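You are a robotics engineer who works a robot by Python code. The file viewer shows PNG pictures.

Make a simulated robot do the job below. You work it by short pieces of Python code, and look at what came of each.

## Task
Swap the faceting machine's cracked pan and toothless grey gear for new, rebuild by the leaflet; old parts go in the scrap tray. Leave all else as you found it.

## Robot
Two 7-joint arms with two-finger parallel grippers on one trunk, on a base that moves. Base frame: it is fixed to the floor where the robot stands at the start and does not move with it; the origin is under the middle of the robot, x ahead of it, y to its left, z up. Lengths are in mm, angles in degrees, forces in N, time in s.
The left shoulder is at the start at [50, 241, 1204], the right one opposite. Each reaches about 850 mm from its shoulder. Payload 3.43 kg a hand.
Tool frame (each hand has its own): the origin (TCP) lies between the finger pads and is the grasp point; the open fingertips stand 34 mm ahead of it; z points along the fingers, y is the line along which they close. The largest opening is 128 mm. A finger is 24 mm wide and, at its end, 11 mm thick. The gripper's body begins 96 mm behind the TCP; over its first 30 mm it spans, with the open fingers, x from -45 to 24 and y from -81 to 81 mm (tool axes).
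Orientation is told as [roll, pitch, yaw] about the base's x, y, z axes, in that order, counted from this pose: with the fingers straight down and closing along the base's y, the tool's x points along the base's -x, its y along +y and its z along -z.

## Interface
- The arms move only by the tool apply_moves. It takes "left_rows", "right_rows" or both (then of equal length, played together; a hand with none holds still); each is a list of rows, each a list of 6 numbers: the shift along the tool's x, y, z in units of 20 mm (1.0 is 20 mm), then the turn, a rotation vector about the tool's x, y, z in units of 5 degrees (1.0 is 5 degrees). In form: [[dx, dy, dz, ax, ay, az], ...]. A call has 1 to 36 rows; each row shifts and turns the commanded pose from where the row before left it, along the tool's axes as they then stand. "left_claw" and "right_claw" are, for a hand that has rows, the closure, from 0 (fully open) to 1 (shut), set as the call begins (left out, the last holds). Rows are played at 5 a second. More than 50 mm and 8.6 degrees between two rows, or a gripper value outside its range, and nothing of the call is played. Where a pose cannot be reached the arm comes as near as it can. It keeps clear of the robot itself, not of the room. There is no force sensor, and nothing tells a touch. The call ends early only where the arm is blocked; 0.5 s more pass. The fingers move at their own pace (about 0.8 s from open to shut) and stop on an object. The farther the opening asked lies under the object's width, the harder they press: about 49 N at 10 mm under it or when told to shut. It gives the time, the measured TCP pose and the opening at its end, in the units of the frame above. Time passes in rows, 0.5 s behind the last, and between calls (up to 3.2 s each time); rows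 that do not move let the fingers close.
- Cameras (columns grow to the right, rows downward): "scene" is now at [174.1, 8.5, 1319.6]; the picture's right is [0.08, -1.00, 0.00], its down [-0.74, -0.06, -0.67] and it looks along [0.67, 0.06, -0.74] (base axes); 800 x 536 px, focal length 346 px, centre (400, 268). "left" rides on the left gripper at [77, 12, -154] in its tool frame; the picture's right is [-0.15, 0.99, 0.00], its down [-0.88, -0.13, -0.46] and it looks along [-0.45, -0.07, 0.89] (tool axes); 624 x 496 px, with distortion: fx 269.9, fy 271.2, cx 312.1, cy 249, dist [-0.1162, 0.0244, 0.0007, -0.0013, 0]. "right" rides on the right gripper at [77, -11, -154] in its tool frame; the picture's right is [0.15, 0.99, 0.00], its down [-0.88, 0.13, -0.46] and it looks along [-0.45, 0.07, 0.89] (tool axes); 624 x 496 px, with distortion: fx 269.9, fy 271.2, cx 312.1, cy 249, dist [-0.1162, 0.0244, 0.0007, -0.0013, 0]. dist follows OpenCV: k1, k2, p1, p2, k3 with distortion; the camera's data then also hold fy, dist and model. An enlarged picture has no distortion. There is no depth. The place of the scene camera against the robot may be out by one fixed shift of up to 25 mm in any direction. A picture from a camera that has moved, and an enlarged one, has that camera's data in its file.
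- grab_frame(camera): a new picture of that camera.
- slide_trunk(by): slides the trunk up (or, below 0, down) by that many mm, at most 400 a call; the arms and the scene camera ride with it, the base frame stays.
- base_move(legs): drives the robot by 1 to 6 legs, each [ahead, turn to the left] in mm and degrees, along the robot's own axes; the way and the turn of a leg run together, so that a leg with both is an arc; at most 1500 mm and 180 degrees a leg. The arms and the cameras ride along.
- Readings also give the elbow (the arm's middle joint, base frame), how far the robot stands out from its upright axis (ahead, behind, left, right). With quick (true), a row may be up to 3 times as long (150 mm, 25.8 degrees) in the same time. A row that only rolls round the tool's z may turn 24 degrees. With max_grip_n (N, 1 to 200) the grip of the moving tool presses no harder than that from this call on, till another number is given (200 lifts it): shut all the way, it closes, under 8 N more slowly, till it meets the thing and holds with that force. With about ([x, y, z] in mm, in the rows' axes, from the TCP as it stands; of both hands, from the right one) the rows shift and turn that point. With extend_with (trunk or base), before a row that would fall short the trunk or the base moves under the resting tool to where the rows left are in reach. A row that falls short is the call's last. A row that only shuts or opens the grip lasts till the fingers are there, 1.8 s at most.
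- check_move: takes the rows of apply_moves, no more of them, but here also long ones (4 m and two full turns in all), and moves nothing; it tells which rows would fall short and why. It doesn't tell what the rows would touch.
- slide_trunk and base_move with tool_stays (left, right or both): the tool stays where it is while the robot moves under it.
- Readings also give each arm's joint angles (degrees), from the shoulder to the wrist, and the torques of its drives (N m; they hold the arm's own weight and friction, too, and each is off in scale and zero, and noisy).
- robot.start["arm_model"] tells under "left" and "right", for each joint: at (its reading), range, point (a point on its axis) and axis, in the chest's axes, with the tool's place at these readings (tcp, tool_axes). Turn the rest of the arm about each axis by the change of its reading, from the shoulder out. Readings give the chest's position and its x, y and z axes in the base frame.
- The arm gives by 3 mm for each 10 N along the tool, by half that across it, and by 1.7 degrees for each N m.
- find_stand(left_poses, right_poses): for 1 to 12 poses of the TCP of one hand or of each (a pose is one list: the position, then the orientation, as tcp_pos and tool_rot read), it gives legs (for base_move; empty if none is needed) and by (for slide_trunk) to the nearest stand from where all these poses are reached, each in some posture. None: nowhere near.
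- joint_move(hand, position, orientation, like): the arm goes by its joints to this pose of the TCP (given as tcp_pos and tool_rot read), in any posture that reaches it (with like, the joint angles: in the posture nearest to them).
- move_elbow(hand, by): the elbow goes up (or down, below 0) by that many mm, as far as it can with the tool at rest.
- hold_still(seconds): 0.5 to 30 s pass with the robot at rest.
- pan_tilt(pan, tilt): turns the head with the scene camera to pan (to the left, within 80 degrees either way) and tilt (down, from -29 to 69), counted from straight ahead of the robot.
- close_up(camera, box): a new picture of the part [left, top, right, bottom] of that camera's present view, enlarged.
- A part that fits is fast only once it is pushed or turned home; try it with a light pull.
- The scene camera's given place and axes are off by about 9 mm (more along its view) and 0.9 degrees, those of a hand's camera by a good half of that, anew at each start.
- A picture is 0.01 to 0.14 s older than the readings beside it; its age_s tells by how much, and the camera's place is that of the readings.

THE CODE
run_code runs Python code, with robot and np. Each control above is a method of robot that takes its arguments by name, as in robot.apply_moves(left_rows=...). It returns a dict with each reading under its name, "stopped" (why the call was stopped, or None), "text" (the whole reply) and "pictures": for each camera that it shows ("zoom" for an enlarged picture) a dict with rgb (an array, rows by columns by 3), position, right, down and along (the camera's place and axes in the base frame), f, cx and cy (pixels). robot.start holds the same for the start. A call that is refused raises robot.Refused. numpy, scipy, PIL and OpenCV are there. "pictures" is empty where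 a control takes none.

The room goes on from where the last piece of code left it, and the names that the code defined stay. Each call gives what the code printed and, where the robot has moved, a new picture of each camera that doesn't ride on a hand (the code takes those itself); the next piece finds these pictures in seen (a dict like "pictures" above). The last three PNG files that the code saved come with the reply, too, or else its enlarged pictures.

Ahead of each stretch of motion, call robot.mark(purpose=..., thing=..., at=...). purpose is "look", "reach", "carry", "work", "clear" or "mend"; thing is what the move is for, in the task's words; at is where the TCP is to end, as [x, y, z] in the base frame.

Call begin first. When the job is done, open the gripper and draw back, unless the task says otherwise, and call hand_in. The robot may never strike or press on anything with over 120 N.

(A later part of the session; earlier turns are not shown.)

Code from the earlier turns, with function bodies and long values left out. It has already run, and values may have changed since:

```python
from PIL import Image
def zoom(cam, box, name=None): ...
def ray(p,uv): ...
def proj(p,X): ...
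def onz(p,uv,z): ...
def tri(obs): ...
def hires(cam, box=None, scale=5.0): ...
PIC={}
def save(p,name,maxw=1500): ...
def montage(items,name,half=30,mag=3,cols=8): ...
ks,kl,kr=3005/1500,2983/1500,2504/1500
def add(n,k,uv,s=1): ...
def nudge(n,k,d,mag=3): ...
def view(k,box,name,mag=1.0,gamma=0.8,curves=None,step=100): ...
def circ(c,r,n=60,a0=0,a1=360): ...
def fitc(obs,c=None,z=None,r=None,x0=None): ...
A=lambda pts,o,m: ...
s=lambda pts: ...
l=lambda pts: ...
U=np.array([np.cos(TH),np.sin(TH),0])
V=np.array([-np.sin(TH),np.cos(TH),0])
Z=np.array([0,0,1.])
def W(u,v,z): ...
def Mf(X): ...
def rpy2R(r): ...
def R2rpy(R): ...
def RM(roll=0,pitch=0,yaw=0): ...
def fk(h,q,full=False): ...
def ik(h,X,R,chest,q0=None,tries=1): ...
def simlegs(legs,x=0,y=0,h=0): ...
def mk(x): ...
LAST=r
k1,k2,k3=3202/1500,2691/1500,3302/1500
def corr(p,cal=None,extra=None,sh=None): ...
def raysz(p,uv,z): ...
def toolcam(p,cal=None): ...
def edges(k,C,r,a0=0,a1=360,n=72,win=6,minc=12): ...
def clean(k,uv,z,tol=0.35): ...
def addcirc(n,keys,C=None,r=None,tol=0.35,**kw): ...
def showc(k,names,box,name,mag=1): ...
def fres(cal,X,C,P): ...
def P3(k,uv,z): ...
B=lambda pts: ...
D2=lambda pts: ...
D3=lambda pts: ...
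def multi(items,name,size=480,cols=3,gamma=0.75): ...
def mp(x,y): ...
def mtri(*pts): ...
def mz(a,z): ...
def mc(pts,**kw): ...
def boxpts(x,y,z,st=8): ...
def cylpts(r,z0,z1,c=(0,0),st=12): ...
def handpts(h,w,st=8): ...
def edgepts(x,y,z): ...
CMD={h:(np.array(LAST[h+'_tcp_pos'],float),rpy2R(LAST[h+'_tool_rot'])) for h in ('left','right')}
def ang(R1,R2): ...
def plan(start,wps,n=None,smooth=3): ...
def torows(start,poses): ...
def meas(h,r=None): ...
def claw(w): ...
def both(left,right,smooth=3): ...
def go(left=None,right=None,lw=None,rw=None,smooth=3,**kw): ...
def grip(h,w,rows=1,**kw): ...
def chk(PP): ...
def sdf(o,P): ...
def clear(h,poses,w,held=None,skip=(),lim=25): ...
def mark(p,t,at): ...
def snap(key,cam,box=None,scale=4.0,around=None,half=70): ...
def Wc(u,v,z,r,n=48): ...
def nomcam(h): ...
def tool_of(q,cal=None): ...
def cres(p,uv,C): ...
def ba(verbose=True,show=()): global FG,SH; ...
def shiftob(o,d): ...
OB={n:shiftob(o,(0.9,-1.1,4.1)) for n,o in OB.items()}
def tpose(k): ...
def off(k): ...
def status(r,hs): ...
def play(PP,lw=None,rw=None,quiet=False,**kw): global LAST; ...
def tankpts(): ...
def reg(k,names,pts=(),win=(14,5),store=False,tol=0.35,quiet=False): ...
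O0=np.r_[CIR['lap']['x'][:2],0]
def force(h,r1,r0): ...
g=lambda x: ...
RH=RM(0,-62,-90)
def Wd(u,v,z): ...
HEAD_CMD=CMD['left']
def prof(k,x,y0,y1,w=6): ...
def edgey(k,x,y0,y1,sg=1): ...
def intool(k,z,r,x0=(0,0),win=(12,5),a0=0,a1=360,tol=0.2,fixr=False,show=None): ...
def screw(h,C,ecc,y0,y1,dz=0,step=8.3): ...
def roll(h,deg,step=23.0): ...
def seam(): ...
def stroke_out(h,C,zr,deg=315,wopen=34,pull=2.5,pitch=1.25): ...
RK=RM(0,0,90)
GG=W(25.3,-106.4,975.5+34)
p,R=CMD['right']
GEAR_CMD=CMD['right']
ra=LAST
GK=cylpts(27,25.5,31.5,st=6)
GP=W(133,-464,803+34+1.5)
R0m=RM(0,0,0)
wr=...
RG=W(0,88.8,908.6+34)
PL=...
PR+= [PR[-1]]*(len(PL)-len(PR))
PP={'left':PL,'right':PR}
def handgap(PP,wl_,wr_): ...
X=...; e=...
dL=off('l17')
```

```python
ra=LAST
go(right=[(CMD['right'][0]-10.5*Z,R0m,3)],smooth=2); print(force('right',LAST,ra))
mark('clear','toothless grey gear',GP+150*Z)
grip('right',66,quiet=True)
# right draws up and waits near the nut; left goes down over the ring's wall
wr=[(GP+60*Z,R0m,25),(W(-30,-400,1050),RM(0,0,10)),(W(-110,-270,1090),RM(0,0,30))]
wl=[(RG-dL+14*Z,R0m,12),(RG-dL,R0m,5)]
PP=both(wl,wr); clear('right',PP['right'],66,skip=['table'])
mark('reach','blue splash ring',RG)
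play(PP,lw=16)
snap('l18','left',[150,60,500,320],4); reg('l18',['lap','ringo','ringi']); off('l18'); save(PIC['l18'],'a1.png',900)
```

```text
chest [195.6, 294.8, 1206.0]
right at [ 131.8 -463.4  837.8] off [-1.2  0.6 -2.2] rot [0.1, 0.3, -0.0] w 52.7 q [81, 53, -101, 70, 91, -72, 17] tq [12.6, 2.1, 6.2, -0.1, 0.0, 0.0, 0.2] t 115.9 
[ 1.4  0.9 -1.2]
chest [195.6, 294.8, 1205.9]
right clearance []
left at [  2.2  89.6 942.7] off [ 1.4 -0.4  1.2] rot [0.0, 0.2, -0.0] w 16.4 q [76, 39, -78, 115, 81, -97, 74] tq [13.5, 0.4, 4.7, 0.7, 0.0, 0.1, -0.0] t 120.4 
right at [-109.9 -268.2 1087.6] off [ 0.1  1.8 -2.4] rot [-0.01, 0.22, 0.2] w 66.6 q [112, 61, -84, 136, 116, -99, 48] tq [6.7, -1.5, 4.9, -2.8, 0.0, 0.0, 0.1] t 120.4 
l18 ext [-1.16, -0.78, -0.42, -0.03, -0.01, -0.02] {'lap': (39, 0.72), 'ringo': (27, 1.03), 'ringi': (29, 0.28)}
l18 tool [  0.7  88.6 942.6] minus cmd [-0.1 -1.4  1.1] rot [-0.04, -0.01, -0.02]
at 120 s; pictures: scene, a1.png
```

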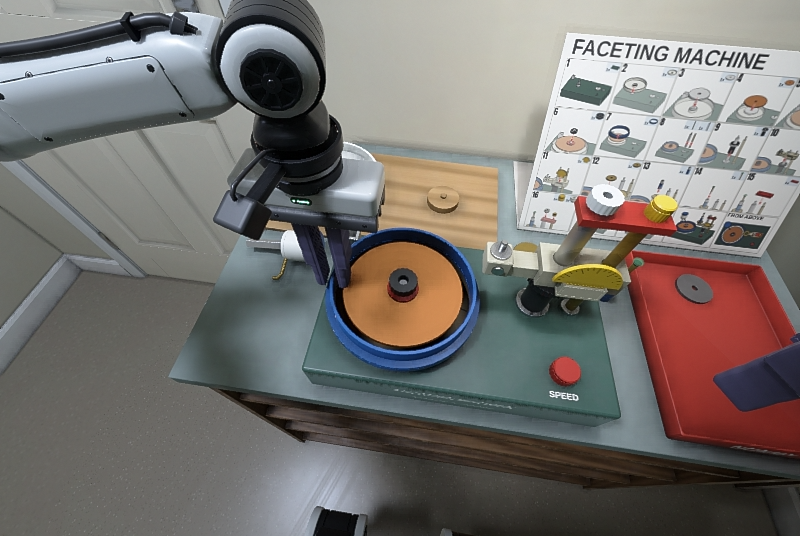

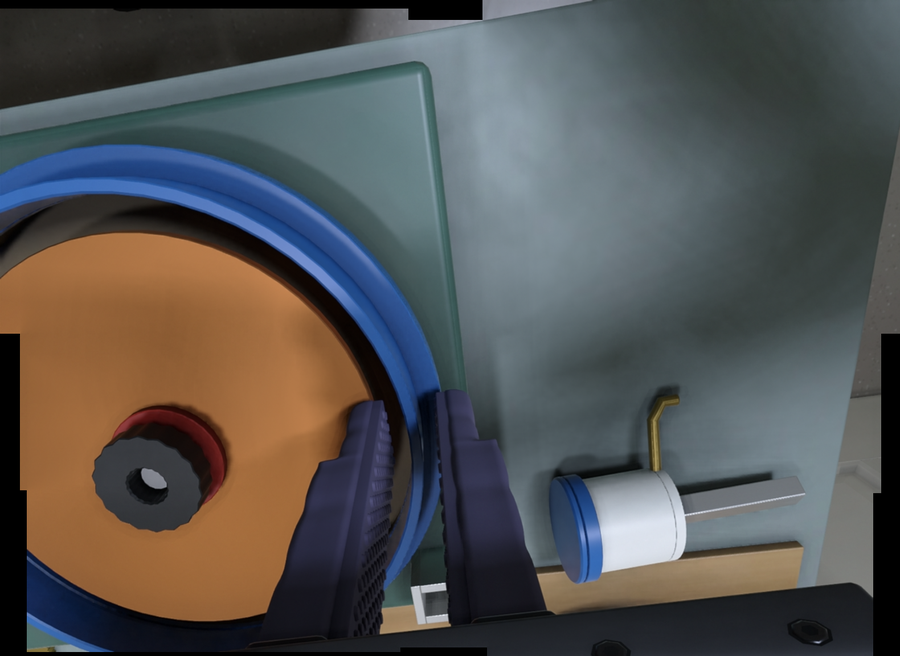

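```python
grip('left',0); RING_CMD=CMD['left']; ra=LAST
snap('l19','left',[110,90,350,320],4)
mark('carry','blue splash ring',RG+7*Z)
go(left=[(RING_CMD[0]+7*Z,R0m,2.5)],smooth=2); print(force('left',LAST,ra))
snap('l20','left',[110,90,350,320],4)
Image.fromarray(np.hstack([PIC[k]['rgb'][:950,:1000] for k in ('l19','l20')])).resize((1400,665)).save('a1.png')
snap('s5','scene',[310,215,500,385],5); save(PIC['s5'],'a2.png')
```

```text
left at [  2.2  89.5 942.7] off [ 1.3 -0.5  1.2] rot [0.0, 0.1, 0.0] w 4.2 q [76, 39, -78, 115, 81, -97, 74] tq [13.4, 1.3, 5.1, 0.8, 0.1, 0.0, 0.0] t 121.1 
left at [  0.7  89.6 950.4] off [-0.1 -0.4  1.9] rot [0.1, 0.1, -0.0] w 4.2 q [76, 39, -78, 115, 82, -98, 74] tq [13.6, 1.2, 5.7, 1.2, 0.2, 0.1, -0.1] t 122.4 
[ 0.9  0.4 -1.7]
at 122 s; pictures: scene, a1.png, a2.png
```

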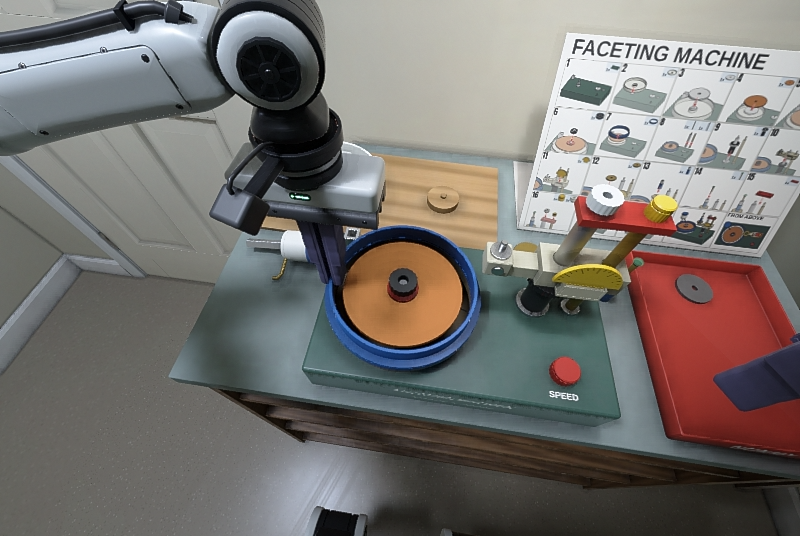

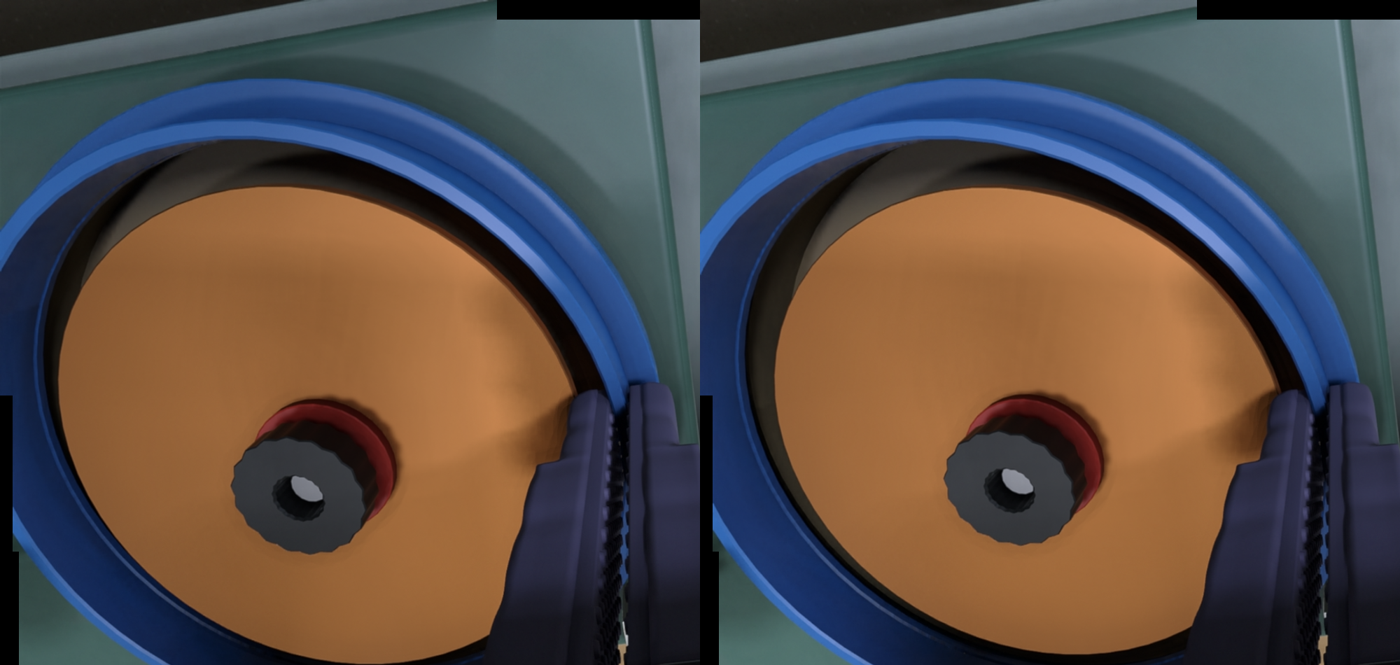

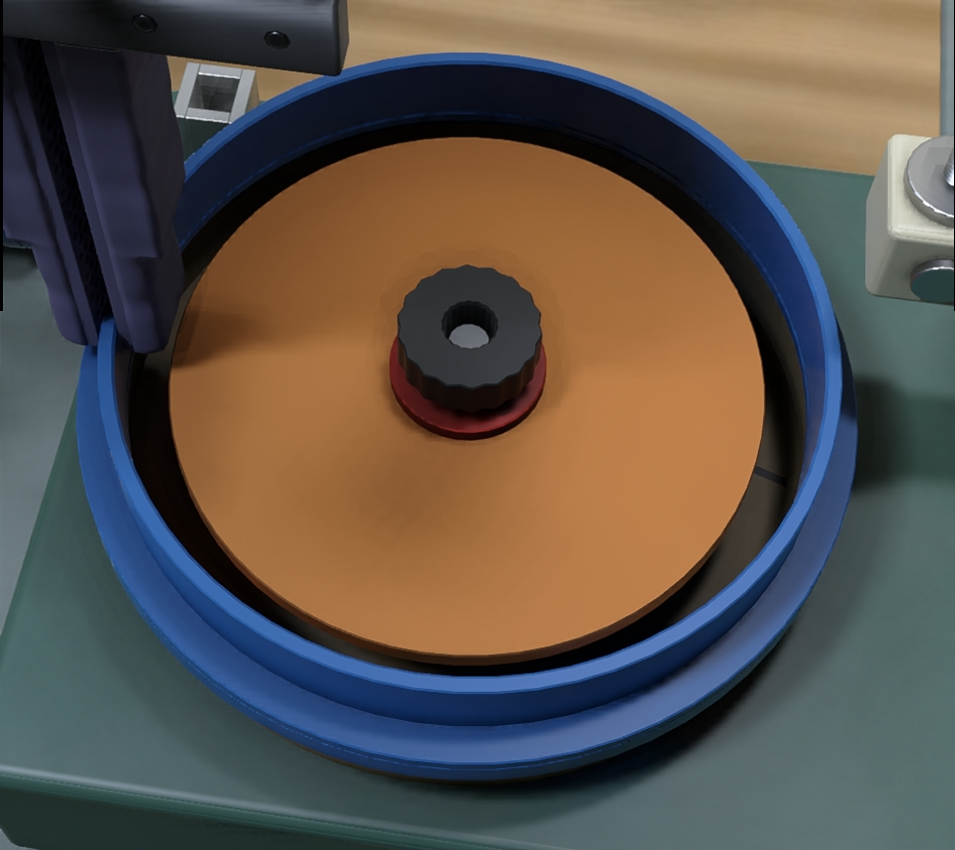

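```python
del OB['ring']; OB['pan']=('c',(0,0),95,(870,895)); OB['lap']=('c',(0,0),76,(900,907))
RK_=(np.array([W(*p) for p in np.vstack([cylpts(99.5,886,899,st=10),cylpts(87,895,920.5,st=10),cylpts(91,920,920.5,st=10)])])-RG)@R0m
R60=RM(0,0,60); RPK=W(258,-42,808.2+55.1)-88.8*(-R60[:,1]); print(Mf(RPK))
wl=[(RG+22*Z,R0m,8),(RG+Wd(0,16,42),R0m,12),(RG+Wd(5,25,62),R0m,15),(W(100,112,1000),RM(0,0,18),25),(W(178,50,965),RM(0,0,48),25),(RPK+50*Z,R60,22),(RPK+10*Z,R60,14),(RPK+1*Z,R60,4)]
wl=[(w[0]-dL,)+tuple(w[1:]) for w in wl]
PP=both(wl,None); clear('left',PP['left'],4,RK_,skip=['table','board']); chk(PP)
```

```text
[181.1   2.4 863.3]
left clearance [(3.0, 'held', 'pan', 0), (6.7, 'held', 'socket', 0), (8.4, 'held', 'head', 2), (9.5, 'held', 'lap', 0), (10.2, 'fing', 'lap', 0), (12.2, 'held', 'nut', 9), (22.0, 'held', 'npan', 18), (22.1, 'fing', 'pan', 0), (24.4, 'held', 'base', 0)]
25 rows: every row is in reach
at 122 s; pictures: scene
```

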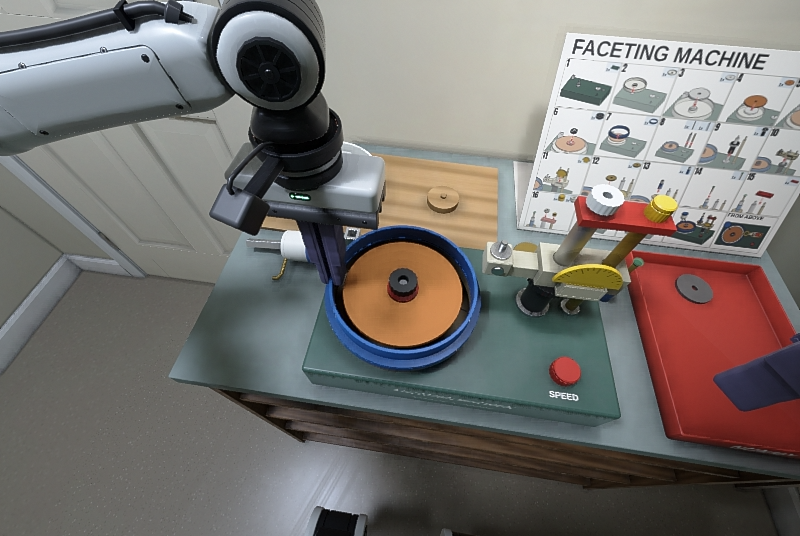

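```python
mark('carry','blue splash ring',RPK)
play(PP); ra=LAST
go(left=[(CMD['left'][0]-2.5*Z,R60,2)],smooth=1); print(force('left',LAST,ra))
snap('l21','left',[60,90,400,330],3); save(PIC['l21'],'a1.png',800)
```

```text
left at [182.8   2.3 864.3] off [ 0.9 -1.3  1.1] rot [-0.32, -0.16, -0.1] w 4.2 q [74, 5, -80, 51, 72, -87, 104] tq [17.4, -0.0, 3.3, 1.5, 0.0, -0.0, 0.0] t 127.7 
left at [182.8   2.3 864.3] off [ 0.9 -1.3  3.6] rot [-0.32, -0.16, -0.1] w 4.2 q [74, 5, -80, 51, 72, -87, 104] tq [14.9, -0.4, 2.7, 0.8, -0.1, 0.3, -0.1] t 128.3 
[-1.7  1.4  5.7]
at 128 s; pictures: scene, a1.png
```

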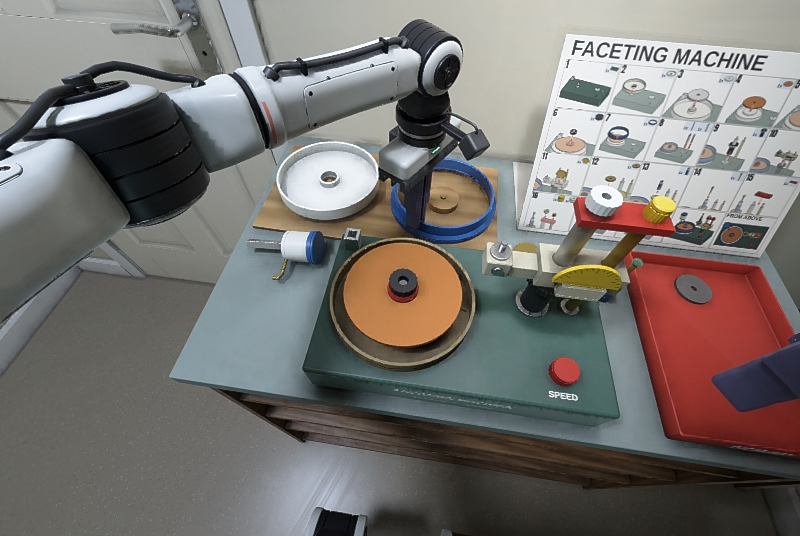

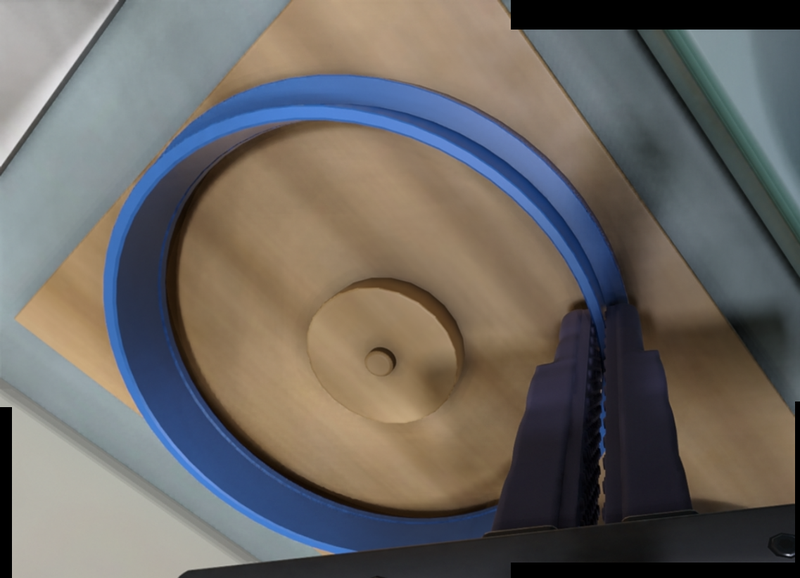

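```python
RING_PARK=(CMD['left'][0]+2.2*Z,R60)
mark('clear','blue splash ring',RPK+60*Z)
grip('left',18,quiet=True)
OB['ring']=('c',(259.5,-42),99.5,(808,842))
snap('s6','scene',[310,215,540,385],5); E=reg('s6',['lap'],pts=[])
for r0 in (95,91):
    e=clean('s6',edges('s6',W(0,0,895),r0,win=7),895,0.25); print(r0,len(e),[(Mf(c),r_,er) for c,r_,er in (fitc([('s6',e)],z=895),fitc([('s6',e)],c=O0,x0=895))])
save(PIC['s6'],'a1.png')
```

```text
s6 ext [-0.41, 0.11, -0.01, 0.01, 0.01, 0.0] {'lap': (72, 0.29)}
95 72 [(array([ -0.6,  -0. , 895. ]), 94.73, 0.07), (array([  0. ,   0. , 893.9]), 94.99, 0.07)]
91 65 [(array([ -0.9,  -0.1, 895. ]), 90.74, 0.12), (array([  0. ,   0. , 893.4]), 91.11, 0.12)]
at 129 s; pictures: scene, a1.png
```

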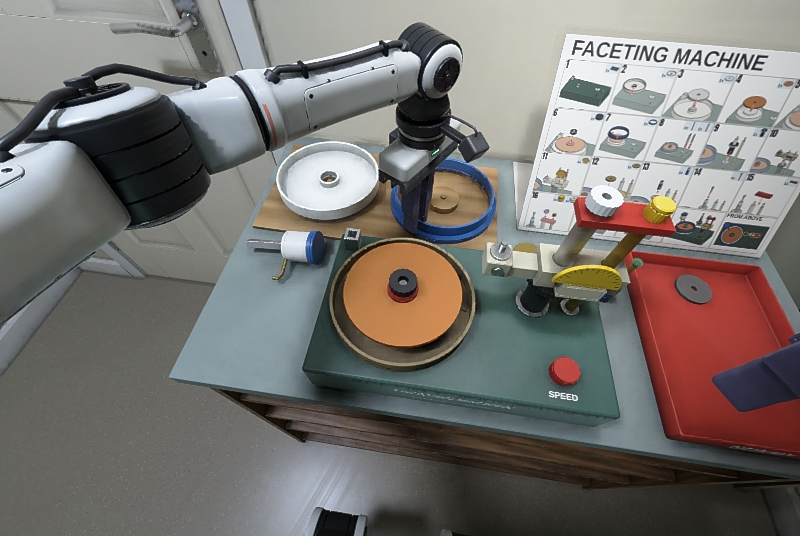

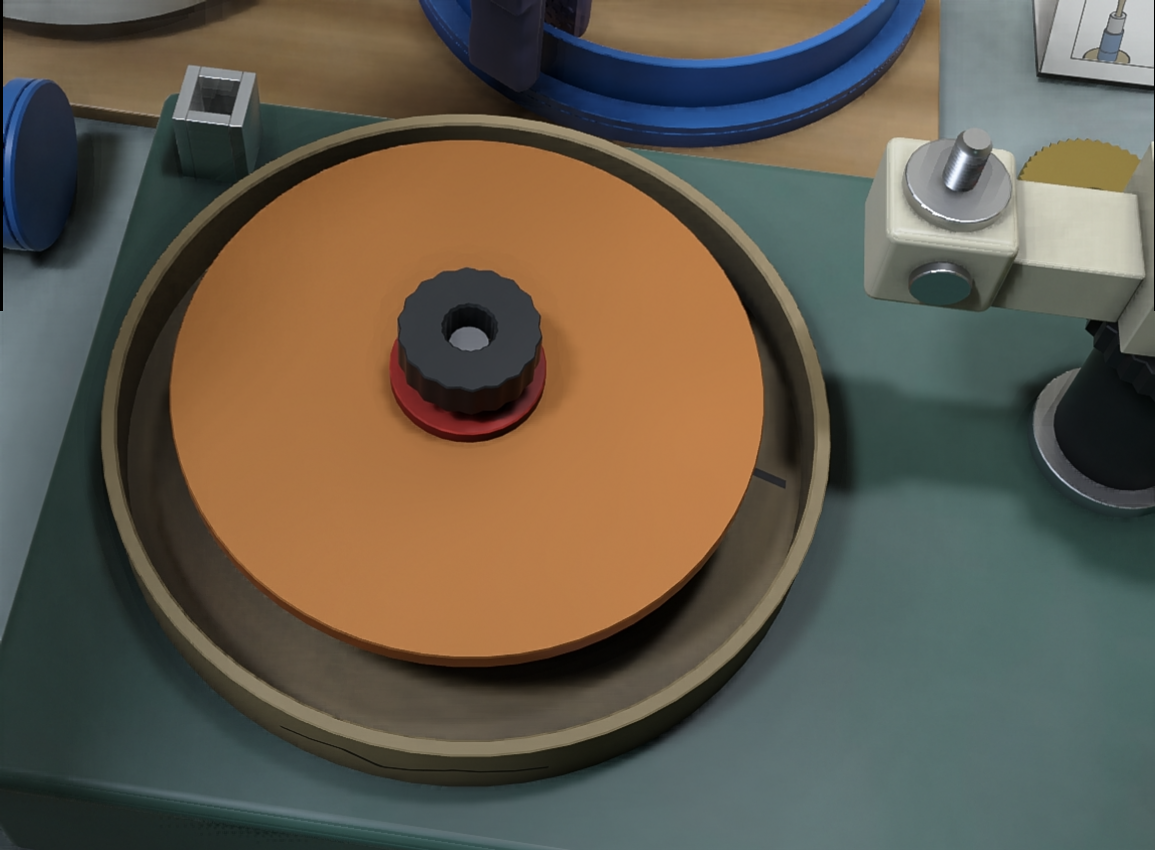

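```python
print('lap bottom',fitc([('s6',[(470,667),(350,641),(600,640)])],c=O0,r=76,x0=900))
def RS(az,tilt=0):
    """fingers point at the spindle from azimuth az, closing up and down, tilted down by tilt"""
    return RM(-90+tilt,0,az-90)
CH=(np.array(LAST['chest position']),np.array(LAST['chest axes']).T); print(CH[1].round(2).tolist())
print(RS(90).T@np.array([U,V,Z]).T)
def az2(az): return Wd(np.cos(np.radians(az)),np.sin(np.radians(az)),0)
for n,c,z in (('spindle',(0,0),905),('left edge',(-45,270),803),('corner',(-88,272),803)):
    for az in (105,120,135,150):
        X=W(c[0],c[1],z)+90*az2(az); sol=[ik('left',X,RS(az),CH,q0=q0) for q0 in ([5,45,-25,90,140,-72,-16],[20,50,-50,60,150,-90,-40])]
        e,q=min(sol,key=lambda a:a[0]); print(n,az,e,q.round(),Mf(CH[0]+CH[1]@fk('left',q,True)[2][3]))
```

```text
lap bottom (array([592.3, 293.2, 901.7]), 76.0, 0.41)
[[0.99, 0.13, -0.0], [-0.13, 0.99, 0.0], [0.0, 0.0, 1.0]]
[[-1.  0.  0.]
 [-0.  0. -1.]
 [-0. -1. -0.]]
spindle 105 0.0 [ -8.  47. -19. 102. 140. -54. -16.] [-357.5  411.2  985.9]
spindle 120 0.0 [-26.  41. -10. 115. 137. -38. -20.] [-432.   391.2  983.5]
spindle 135 0.0 [-39.  30. -10. 124. 133. -24. -28.] [-499.   342.5  981. ]
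spindle 150 0.0 [-48.  12. -13. 127. 132. -17. -45.] [-557.9  251.8  986. ]
left edge 105 0.0 [  12.   47.  -22.   27.  143. -112.  -43.] [-281.9  411.8  995.8]
left edge 120 0.0 [-18.  49.  -3.  56. 155. -91. -40.] [-391.3  422.5 1002.8]
left edge 135 0.0 [-37.  39.  12.  74. 156. -75. -41.] [-471.7  389.6 1002. ]
left edge 150 0.0 [-46.  25.  20.  87. 154. -62. -43.] [-531.7  325.7  995.6]
corner 105 0.0 [  -1.   50.  -17.   38.  147. -109.  -44.] [-329.9  425.8 1002. ]
corner 120 0.0 [-27.  49.   0.  59. 157. -92. -44.] [-420.6  424.9 1014.7]
corner 135 0.0 [-43.  37.  15.  75. 156. -79. -43.] [-497.1  382.7 1013. ]
corner 150 0.0 [-50.  22.  23.  87. 154. -68. -45.] [-553.   314.4 1009.1]
at 129 s; pictures: none, as the robot has not moved
```

```python
AZ=115
def tippose(r,z,tilt,w,az=None,c=(0,0)):
    """pose with the lower pad's tip at radius r and height z"""
    az=AZ if az is None else az; R=RS(az,tilt); return (W(c[0],c[1],z)+r*az2(az)-R@[0,w/2,34],R)
OB['pan']=('c',(0,0),95,(870,893.8)); OB['lap']=('c',(0,0),76,(901.7,906.8))
dL=Wd(-0.5,-1.3,1.0); dR=Wd(0,0.8,-1.6)
p,R=tippose(120,920,25,26)
wl=[(CMD['left'][0]+45*Z,R60,18),(W(130,70,990),RM(-10,0,50)),(W(10,185,1000),RM(-45,0,32)),(p-dL,R)]
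NG=W(0,0,914+34); RN=RM(0,0,-72)
wr=[(W(-110,-150,1085),RM(0,0,0)),(W(-50,-40,1050),RM(0,0,-45)),(NG-dR+45*Z,RN)]
PL=plan(CMD['left'],wl); PR=[CMD['right']]*4+plan(CMD['right'],wr,len(PL)-4); PL+=[PL[-1]]*(len(PR)-len(PL))
PP={'left':PL,'right':PR}; clear('left',PL,26); clear('right',PR,66); print(handgap(PP,26,66)); chk(PP)
```

```text
left clearance [(-9.5, 'fing', 'ring', 0), (23.9, 'fing', 'board', 0)]
right clearance []
[269, 263, 255, 245, 228, 208, 186, 167, 156, 160, 175, 185, 186, 173, 159, 129, 113, 106, 102, 100, 96, 92]
22 rows: every row is in reach
at 129 s; pictures: scene
```

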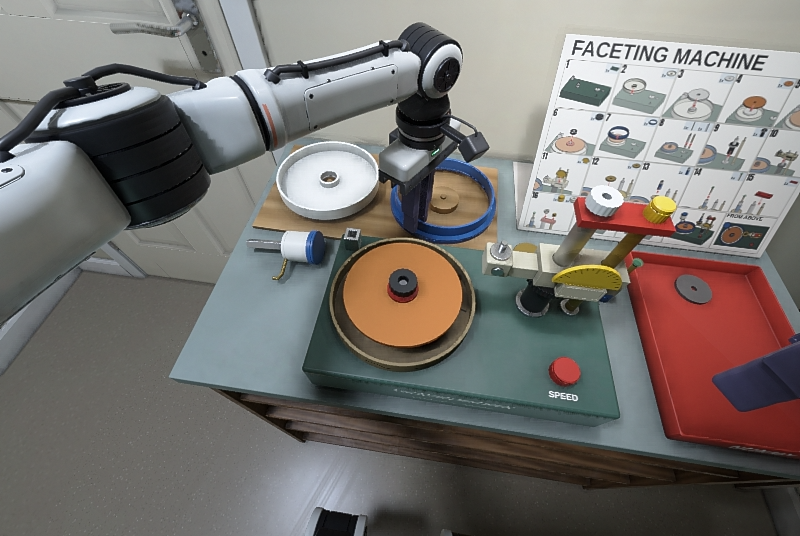

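```python
mark('reach','lap nut',NG)
play(PP,lw=26,rw=48); print('elbows',Mf(LAST['left_elbow']),Mf(LAST['right_elbow']))
snap('r13','right',[150,60,480,320],4); reg('r13',['lap']); off('r13')
snap('l22','left',[150,100,480,330],4); reg('l22',['lap']); off('l22')
save(PIC['r13'],'a1.png',800); save(PIC['l22'],'a2.png',1100)
```

```text
chest [195.1, 294.4, 1202.1]
left at [-60.8 131.7 945.8] off [ 0.1 -1.3  0.6] rot [-0.04, 0.31, -0.1] w 26.0 q [47, 93, -86, 132, 162, -17, -18] tq [5.4, 6.4, 3.5, 2.4, 0.3, -0.3, -0.0] t 133.9 
right at [ -0.9   0.  990.9] off [-0.9  0.8 -3.7] rot [-0.22, 0.35, -0.1] w 47.6 q [108, 3, -105, 92, 109, -76, 156] tq [12.0, 2.9, 6.4, -1.8, -0.0, 0.1, 0.2] t 133.9 
elbows [-342.9  496.6 1200.7] [ -49.  -289.1 1294.5]
r13 ext [-0.49, 1.18, 1.53, 0.03, 0.01, -0.0] {'lap': (59, 0.4)}
r13 tool [ -0.8  -0.8 992.5] minus cmd [-0.8 -0.  -2.1] rot [-0.36, 0.36, -0.13]
l22 ext [0.09, -2.92, 0.81, 0.0, 0.05, -0.02] {'lap': (50, 0.33)}
l22 tool [-60.3 129.6 947. ] minus cmd [ 0.6 -3.5  1.9] rot [0.07, 0.13, 0.21]
at 134 s; pictures: scene, a1.png, a2.png
```

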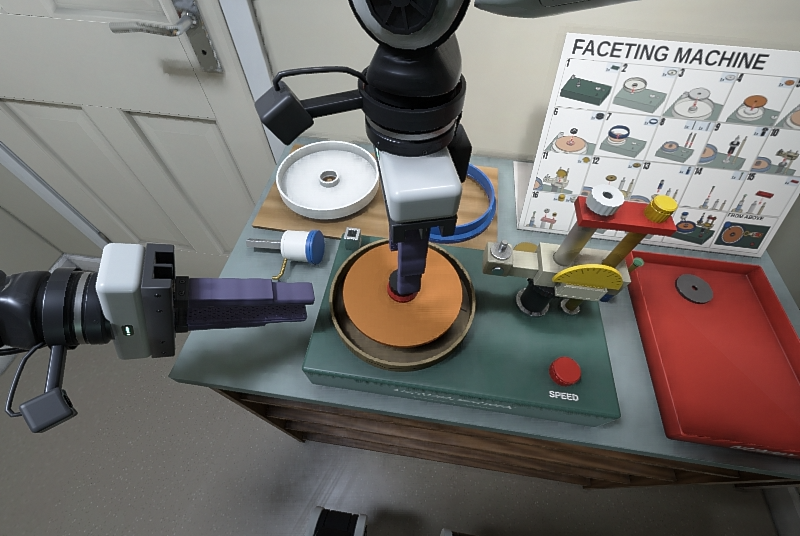

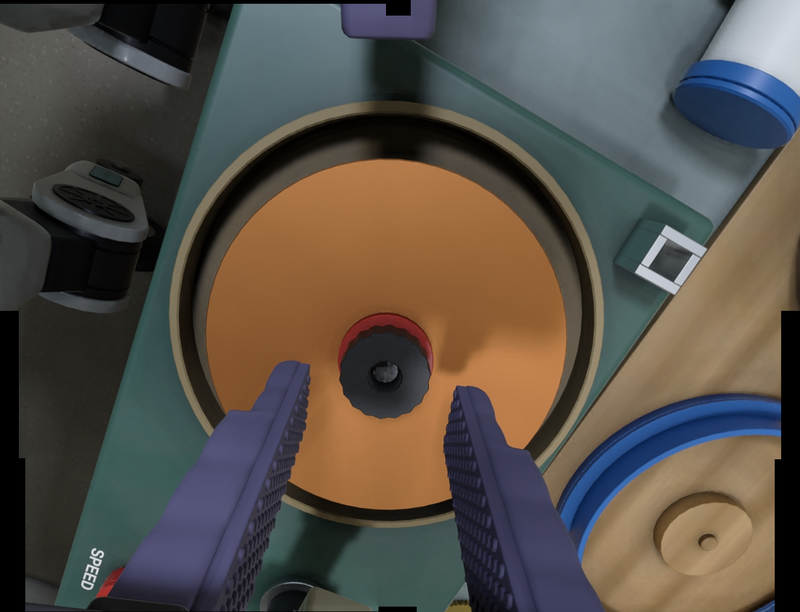

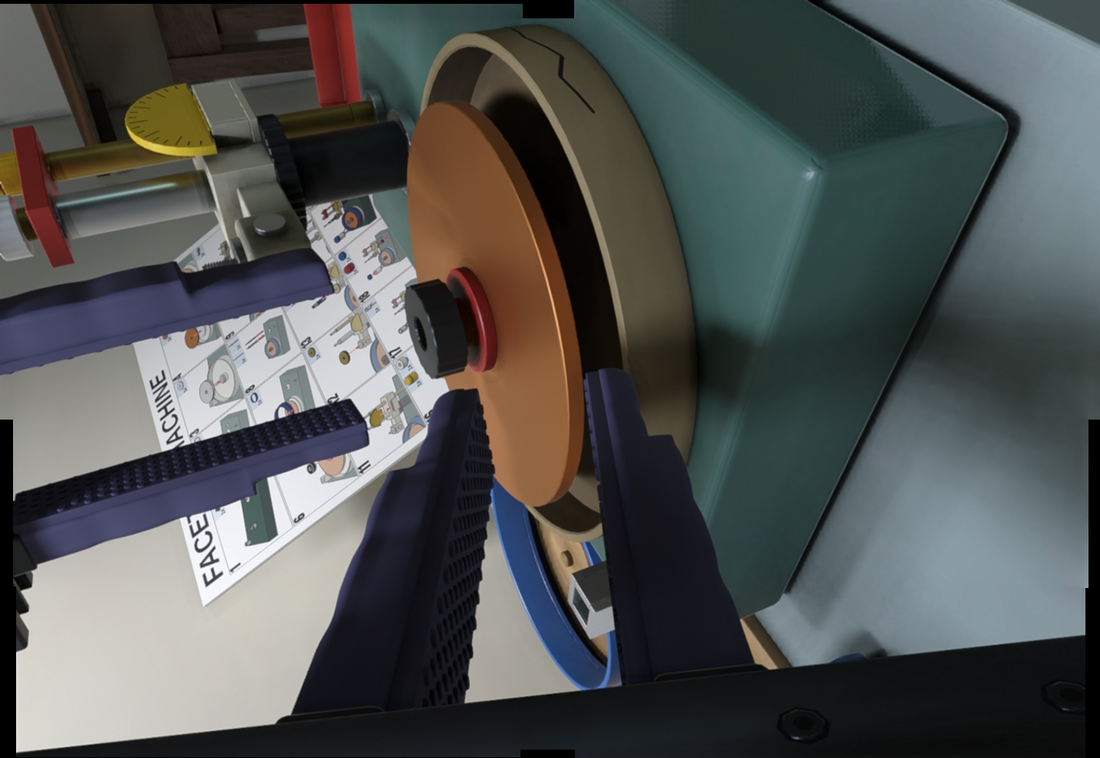

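```python
dR=Wd(-0.8,0.2,-2.1)
go(right=[(NG-dR+12*Z,RN,16),(NG-dR,RN,6)],quiet=True)
grip('right',0); NUT_CMD=CMD['right']; ra=LAST
snap('r14','right',[250,170,380,280],6); print(intool('r14',18.4,17.7,(0,0),tol=0.5))
snap('l23','left',[240,190,345,275],6)
mark('work','lap nut',NG)
play({'right':[(NUT_CMD[0]+1*Z,RN)]+[(NUT_CMD[0]+1*Z,R) for p,R in roll('right',30,10)]}); print(LAST['right_joint torques'],ra['right_joint torques'])
snap('l24','left',[240,190,345,275],6)
Image.fromarray(np.hstack([PIC[k]['rgb'][:500,:620] for k in ('l23','l24')])).save('a1.png')
```

```text
chest [195.0, 294.4, 1201.9]
chest [195.3, 294.5, 1201.9]
right at [  0.5   0.6 947.5] off [-0.3  0.8 -2.6] rot [0.0, 0.0, -0.0] w 34.1 q [105, 2, -109, 92, 105, -72, 157] tq [11.8, 0.7, 6.3, -0.9, 0.6, -0.3, 0.2] t 137.0 
(array([ 1.1, -0.1, 18.4]), 17.55, 0.23, 59)
chest [195.3, 293.6, 1201.8]
right at [  0.7   0.8 947.6] off [-0.1  1.  -3.5] rot [-0.14, -0.01, -0.0] w 34.1 q [103, 2, -107, 92, 103, -73, 128] tq [11.5, 1.3, 7.3, -0.7, 0.7, -0.3, 0.1] t 138.4 
[11.46, 1.26, 7.27, -0.69, 0.74, -0.32, 0.12] [11.79, 0.74, 6.32, -0.94, 0.62, -0.26, 0.16]
at 138 s; pictures: scene, a1.png
```

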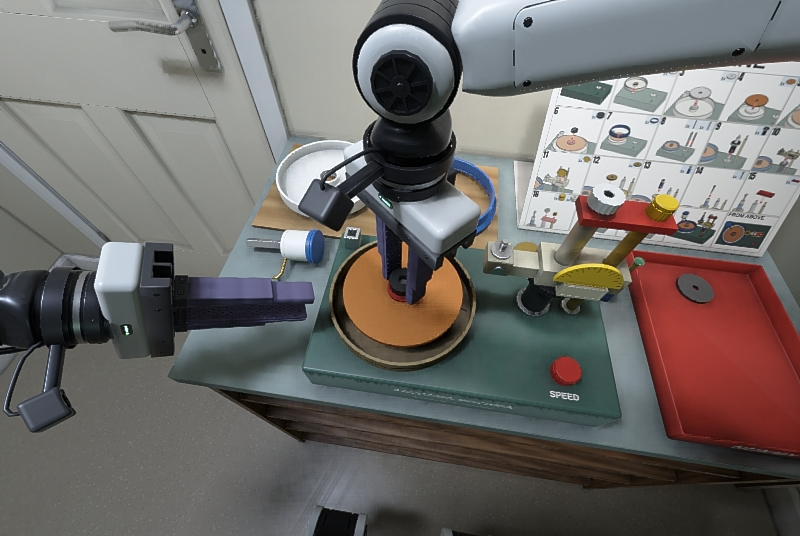

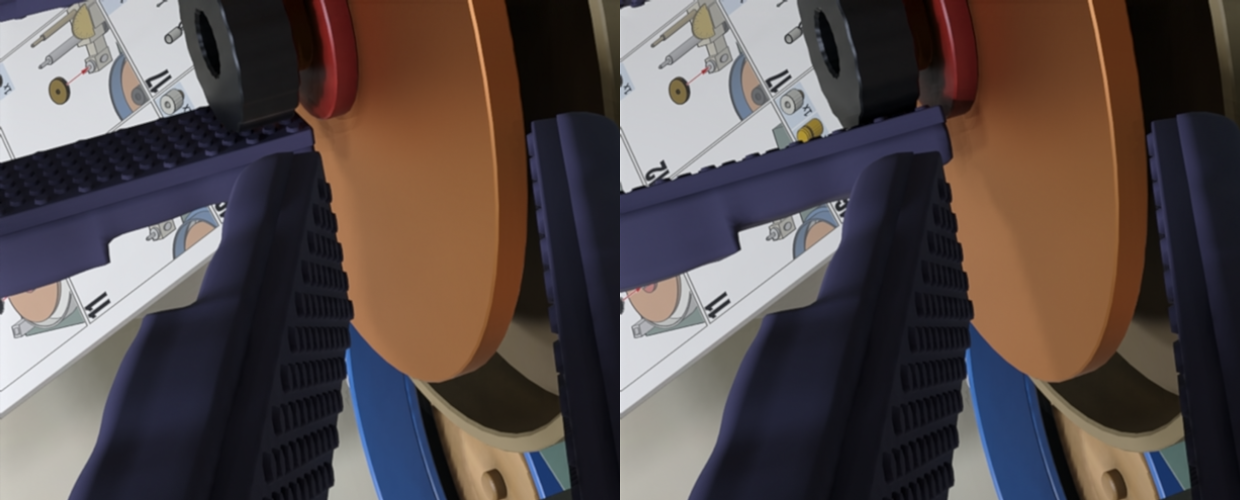

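```python
NX=NUT_CMD[0].copy(); p,R=CMD['right']; q_=NX+3.5*Z; C0=CMD['right']; CMD['right']=(q_,R); P=[(q_,R)]+roll('right',282); CMD['right']=C0
play({'right':P}); print(force('right',LAST,ra))
snap('l25','left',[240,150,345,235],6)
snap('r15','right',[250,170,380,280],6)
Image.fromarray(np.hstack([PIC['l25']['rgb'][:490,:620],PIC['r14']['rgb'][100:590,150:600],PIC['r15']['rgb'][100:590,150:600]])).save('a1.png')
```

```text
right at [  1.1   0.6 948.1] off [ 0.3  0.8 -5.5] rot [-0.05, -0.09, -0.0] w 34.1 q [94, 4, -97, 92, 93, -83, -153] tq [14.8, 1.4, 9.2, -0.6, -0.0, 0.0, 0.2] t 141.7 
[-0.3  0.1 -8.9]
at 142 s; pictures: scene, a1.png
```

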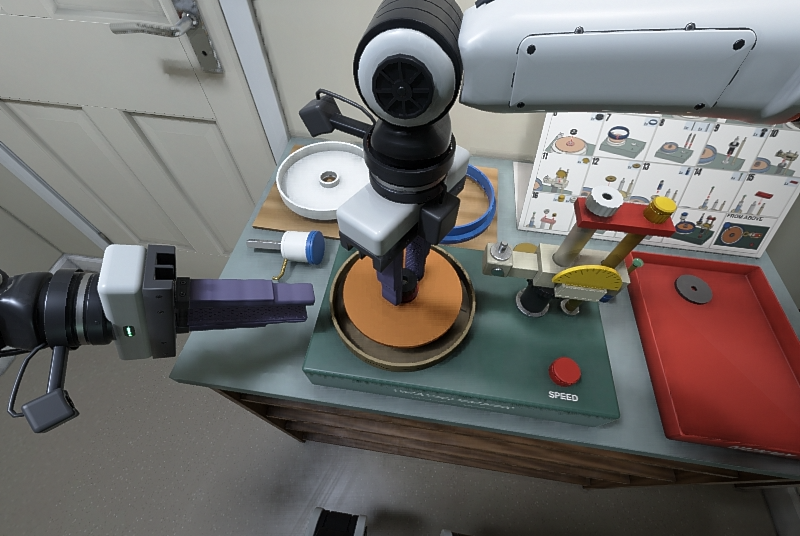

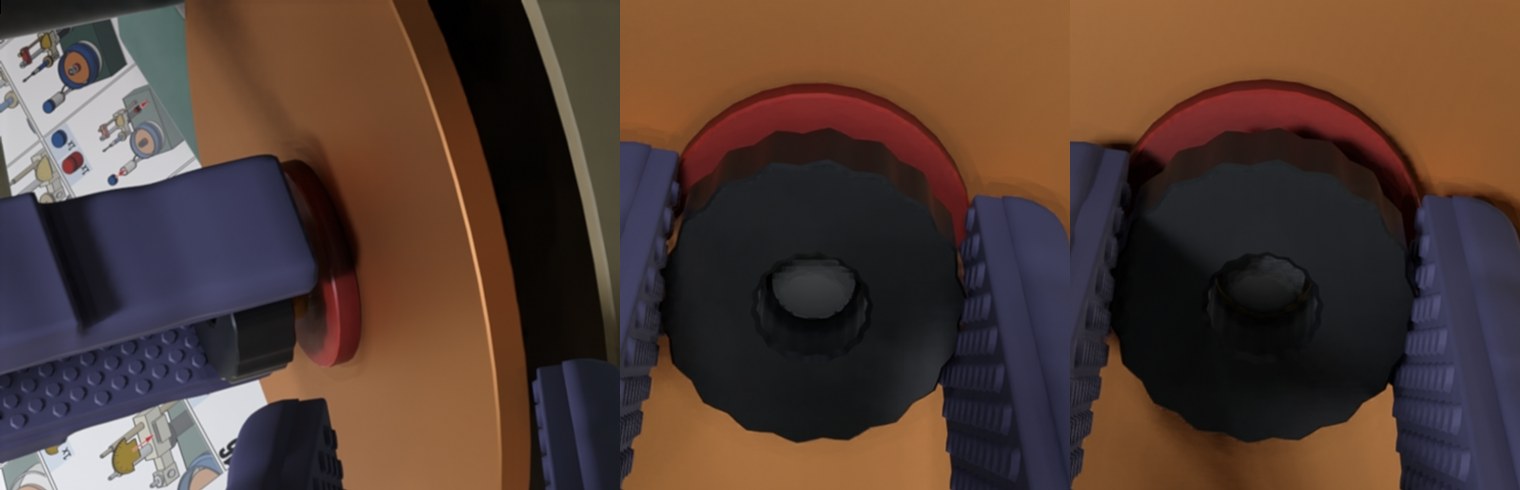

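```python
ZN=1.4; ims=[]; NSTROKES=1
def stroke_out(h,C,zr,deg=312,wopen=34,pull=2.5,pitch=1.25):
    play({h:[(C+zr*Z,CMD[h][1])]},quiet=True,**{h[0]+'w':wopen})
    play({h:roll(h,-deg)},quiet=True)
    grip(h,0,quiet=True); rb=LAST
    p,R=CMD[h]; q=p+(pull+pitch*deg/360/2)*Z; CMD0=CMD[h]; CMD[h]=(q,R); P=[(q,R)]+roll(h,deg); CMD[h]=CMD0
    play({h:P}); return zr+pitch*deg/360
for i in range(3):
    ZN=stroke_out('right',NX,ZN,wopen=46,pull=3,pitch=1.6); NSTROKES+=1; F=force('right',LAST,ra); print(NSTROKES,'rise',ZN,F)
    snap('lt','left',[240,150,345,235],6); ims.append(PIC['lt']['rgb'][100:450,100:450])
    if F[2]>-4.5: break
Image.fromarray(np.hstack(ims)).save('a1.png')
```

```text
chest [196.2, 294.2, 1206.4]
chest [196.4, 294.3, 1206.3]
chest [196.3, 293.5, 1201.5]
right at [  1.6   0.3 949.2] off [ 0.8  0.5 -6. ] rot [0.05, 0.09, -0.0] w 34.1 q [94, 5, -97, 92, 94, -84, -153] tq [14.4, 0.9, 9.7, 0.4, 0.4, -0.3, 0.1] t 150.6 
2 rise 2.7866666666666666 [  2.5   0.8 -10.2]
chest [194.4, 293.4, 1199.8]
right at [  1.4   0.5 950.8] off [ 0.6  0.7 -5.8] rot [-0.04, 0.14, 0.1] w 34.3 q [93, 5, -96, 92, 93, -84, -153] tq [13.7, 1.3, 9.5, -1.0, -0.0, 0.0, 0.1] t 159.3 
3 rise 4.173333333333334 [-1.  -1.3 -6.7]
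chest [194.9, 294.1, 1204.8]
right at [  0.1   1.9 954.8] off [-0.7  2.1 -3.2] rot [-0.14, -0.04, -0.1] w 34.1 q [93, 5, -96, 92, 93, -84, -152] tq [12.1, 0.5, 7.1, -0.6, 0.1, 0.0, 0.2] t 168.0 
4 rise 5.5600000000000005 [-0.  -1.2 -1. ]
at 168 s; pictures: scene, a1.png
```

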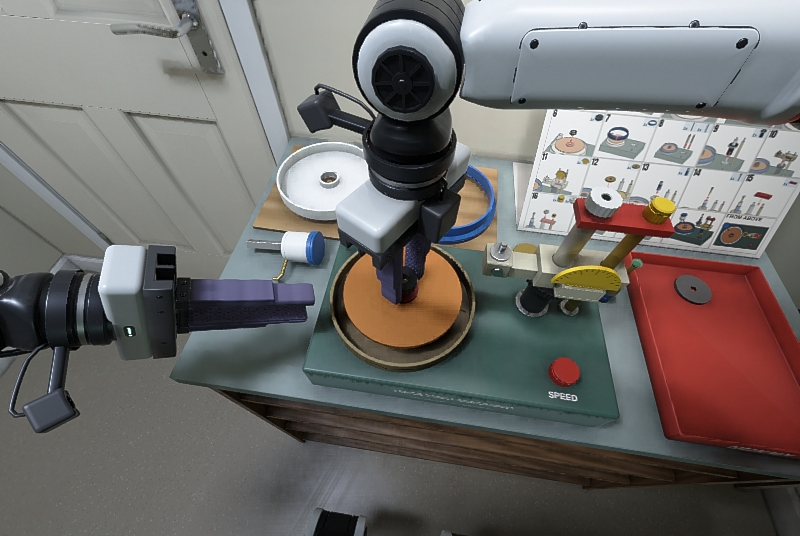

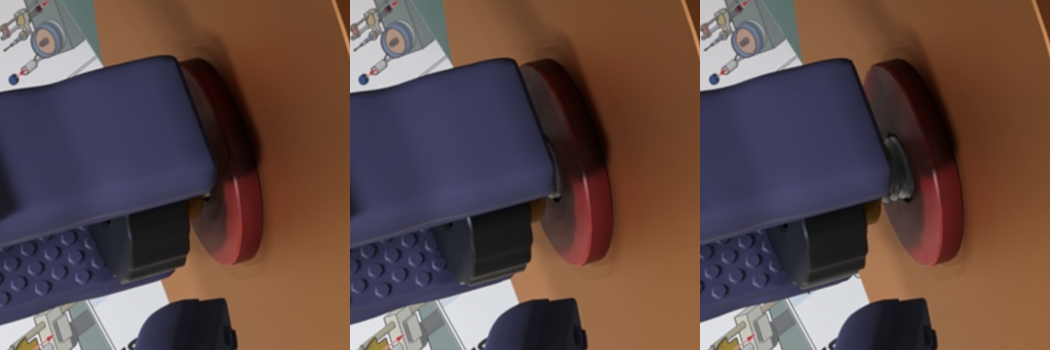

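```python
del OB['nut']; OB['spindle']=('c',(0,0),6.5,(870,922)); OB['washer']=('c',(0,0),20,(906,911))
snap('r16','right',[250,170,380,280],6); print(intool('r16',18.4,17.7,(0,0),tol=0.5))
NK=cylpts(18,18,37,st=6); NP=W(-20,-316,799.6+36.5); p,R=CMD['right']
wr=[(p+14*Z,R,6),(W(-25,-20,1005),RM(0,0,228),25,8),(W(-80,-150,1015),RM(0,0,170),28,8),(W(-65,-300,990),RM(0,0,110),28,8),(W(-25,-316,915),RK,28,8),(NP+10*Z-dR,RK,20),(NP+0.5*Z-dR,RK,4)]
PP=both(None,wr); clear('right',PP['right'],35,NK,skip=['table']); chk(PP); print(min(handgap(PP,26,35)))
save(PIC['r16'],'a1.png',400)
```

```text
(array([ 0.6, -0. , 18.4]), 17.66, 0.24, 55)
right clearance [(2.9, 'body', 'knobs', 20), (3.6, 'body', 'bar', 20), (10.7, 'held', 'spindle', 0), (10.9, 'fing', 'spindle', 0), (11.8, 'body', 'mast', 20), (11.9, 'held', 'washer', 0), (14.9, 'fing', 'washer', 0), (16.1, 'held', 'lap', 0), (19.1, 'fing', 'lap', 0)]
30 rows: every row is in reach
68
at 168 s; pictures: scene, a1.png
```

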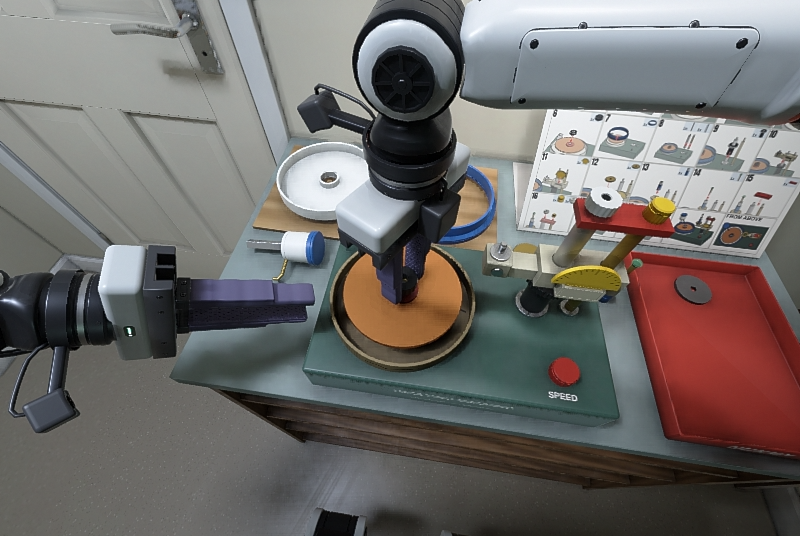

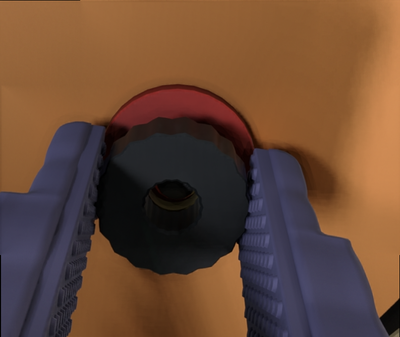

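```python
NP=W(-45,-332,799.6+36.5)
wr=[(p+14*Z,R,6),(W(-30,-20,1005),RM(0,0,225),25,8),(W(-95,-140,1020),RM(0,0,160),28,8),(W(-85,-300,1000),RM(0,0,98),28,8),(W(-50,-332,915),RK,28,8),(NP+10*Z-dR,RK,20),(NP+0.5*Z-dR,RK,4)]
PP=both(None,wr); clear('right',PP['right'],35,NK,skip=['table'],lim=35); chk(PP)
mark('carry','lap nut',NP)
play(PP); rb=LAST
go(right=[(CMD['right'][0]-2*Z,RK,2)],smooth=1); print(force('right',LAST,rb))
snap('l26','left',[240,150,345,235],6); save(PIC['l26'],'a1.png')
```

```text
right clearance [(9.9, 'held', 'trayL', 31), (10.7, 'held', 'spindle', 0), (10.9, 'fing', 'spindle', 0), (11.9, 'held', 'washer', 0), (14.9, 'fing', 'washer', 0), (15.9, 'fing', 'trayL', 31), (16.1, 'held', 'lap', 0), (17.2, 'body', 'knobs', 21), (19.1, 'fing', 'lap', 0), (19.9, 'body', 'bar', 22), (26.9, 'fing', 'trayF', 31), (29.1, 'held', 'pan', 0), (29.4, 'body', 'mast', 22), (32.1, 'fing', 'pan', 0)]
32 rows: every row is in reach
right at [ -44.9 -331.4  836.7] off [-0.7  0.8 -2. ] rot [-0.1, 0.3, -0.1] w 34.1 q [87, 64, -114, 122, 74, -69, -29] tq [7.9, 0.4, 5.5, 1.2, -0.0, -0.0, 0.2] t 174.7 
right at [ -44.6 -331.6  836.3] off [-0.4  0.6 -0.4] rot [-0.1, 0.3, -0.1] w 34.1 q [87, 64, -114, 122, 74, -69, -29] tq [6.8, -0.0, 4.9, 0.6, -0.2, 0.2, 0.2] t 175.1 
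[-1.4 -1.   5.4]
at 175 s; pictures: scene, a1.png
```

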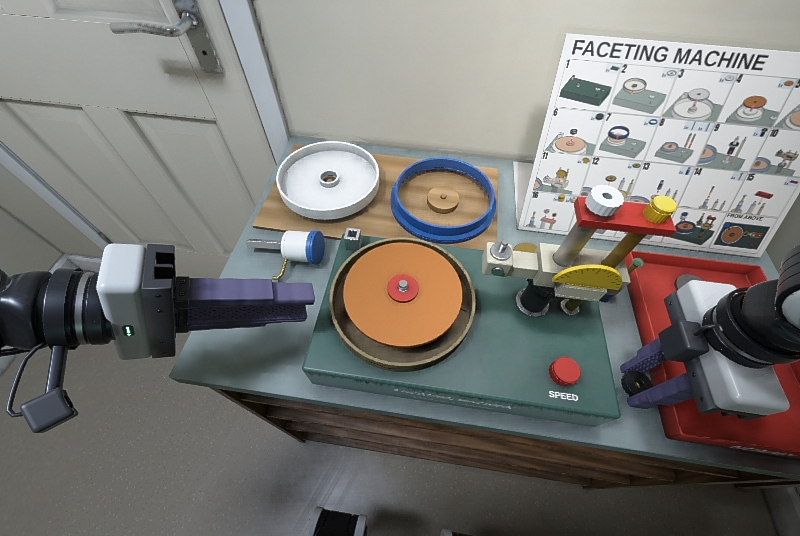

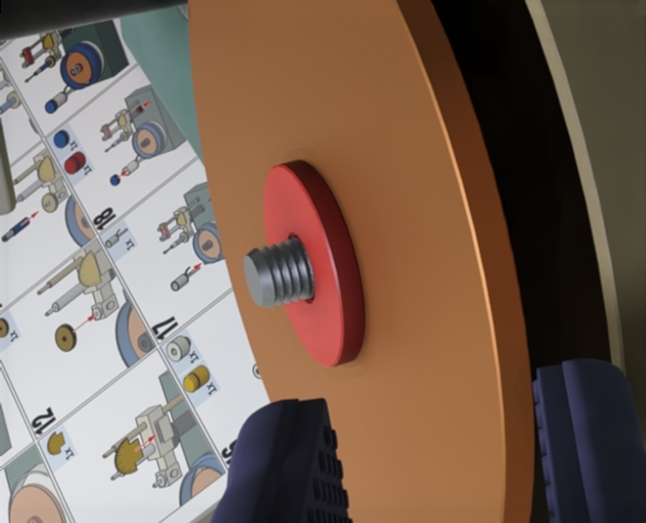

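```python
snap('s7','scene',[310,215,540,385],5); reg('s7',['lap'])
e=clean('s7',edges('s7',W(0,0,910.8),19.9,win=7),910.8,0.2); c,r_,er=fitc([('s7',e)],z=910.8); print('washer',Mf(c),r_,er,len(e))
NUT_PARK=(CMD['right'][0]+1.3*Z,RK)
mark('clear','lap nut',NP+80*Z)
play({'right':[NUT_PARK]},rw=50,quiet=True)
OB['nut']=('c',(-44.6,-331.6),18,(800,819))
WG=W(0,0,906.8+0.6+34)
wr=[(NP+50*Z,RK,22),(W(-75,-310,980),RK),(W(-85,-220,1020),RK),(W(-45,-60,1015),RK),(WG-dR+35*Z,RK,25),(WG-dR+14*Z,RK,12)]
PP=both(None,wr); clear('right',PP['right'],50,skip=['table'],lim=35); print(min(handgap(PP,26,50)))
view('s7',[340,230,620,480],'a1.png',2.5)
```

```text
s7 ext [-0.41, 0.15, -0.04, 0.01, 0.01, 0.0] {'lap': (72, 0.3)}
washer [  0.3   0.  910.8] 19.99 0.06 42
right clearance [(6.7, 'fing', 'nut', 0), (10.6, 'body', 'knobs', 6), (13.2, 'fing', 'washer', 20), (15.9, 'fing', 'trayL', 0), (16.7, 'fing', 'lap', 20), (17.8, 'fing', 'spindle', 20), (20.2, 'fing', 'protr', 11), (21.4, 'body', 'bar', 6), (23.5, 'fing', 'carriage', 11), (24.6, 'fing', 'head', 14), (24.7, 'fing', 'trayF', 0), (29.7, 'fing', 'pan', 20), (30.1, 'body', 'mast', 6), (31.3, 'fing', 'stud', 13), (32.4, 'fing', 'bar', 11), (32.4, 'fing', 'knobs', 11)]
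77
at 176 s; pictures: scene, a1.png
```

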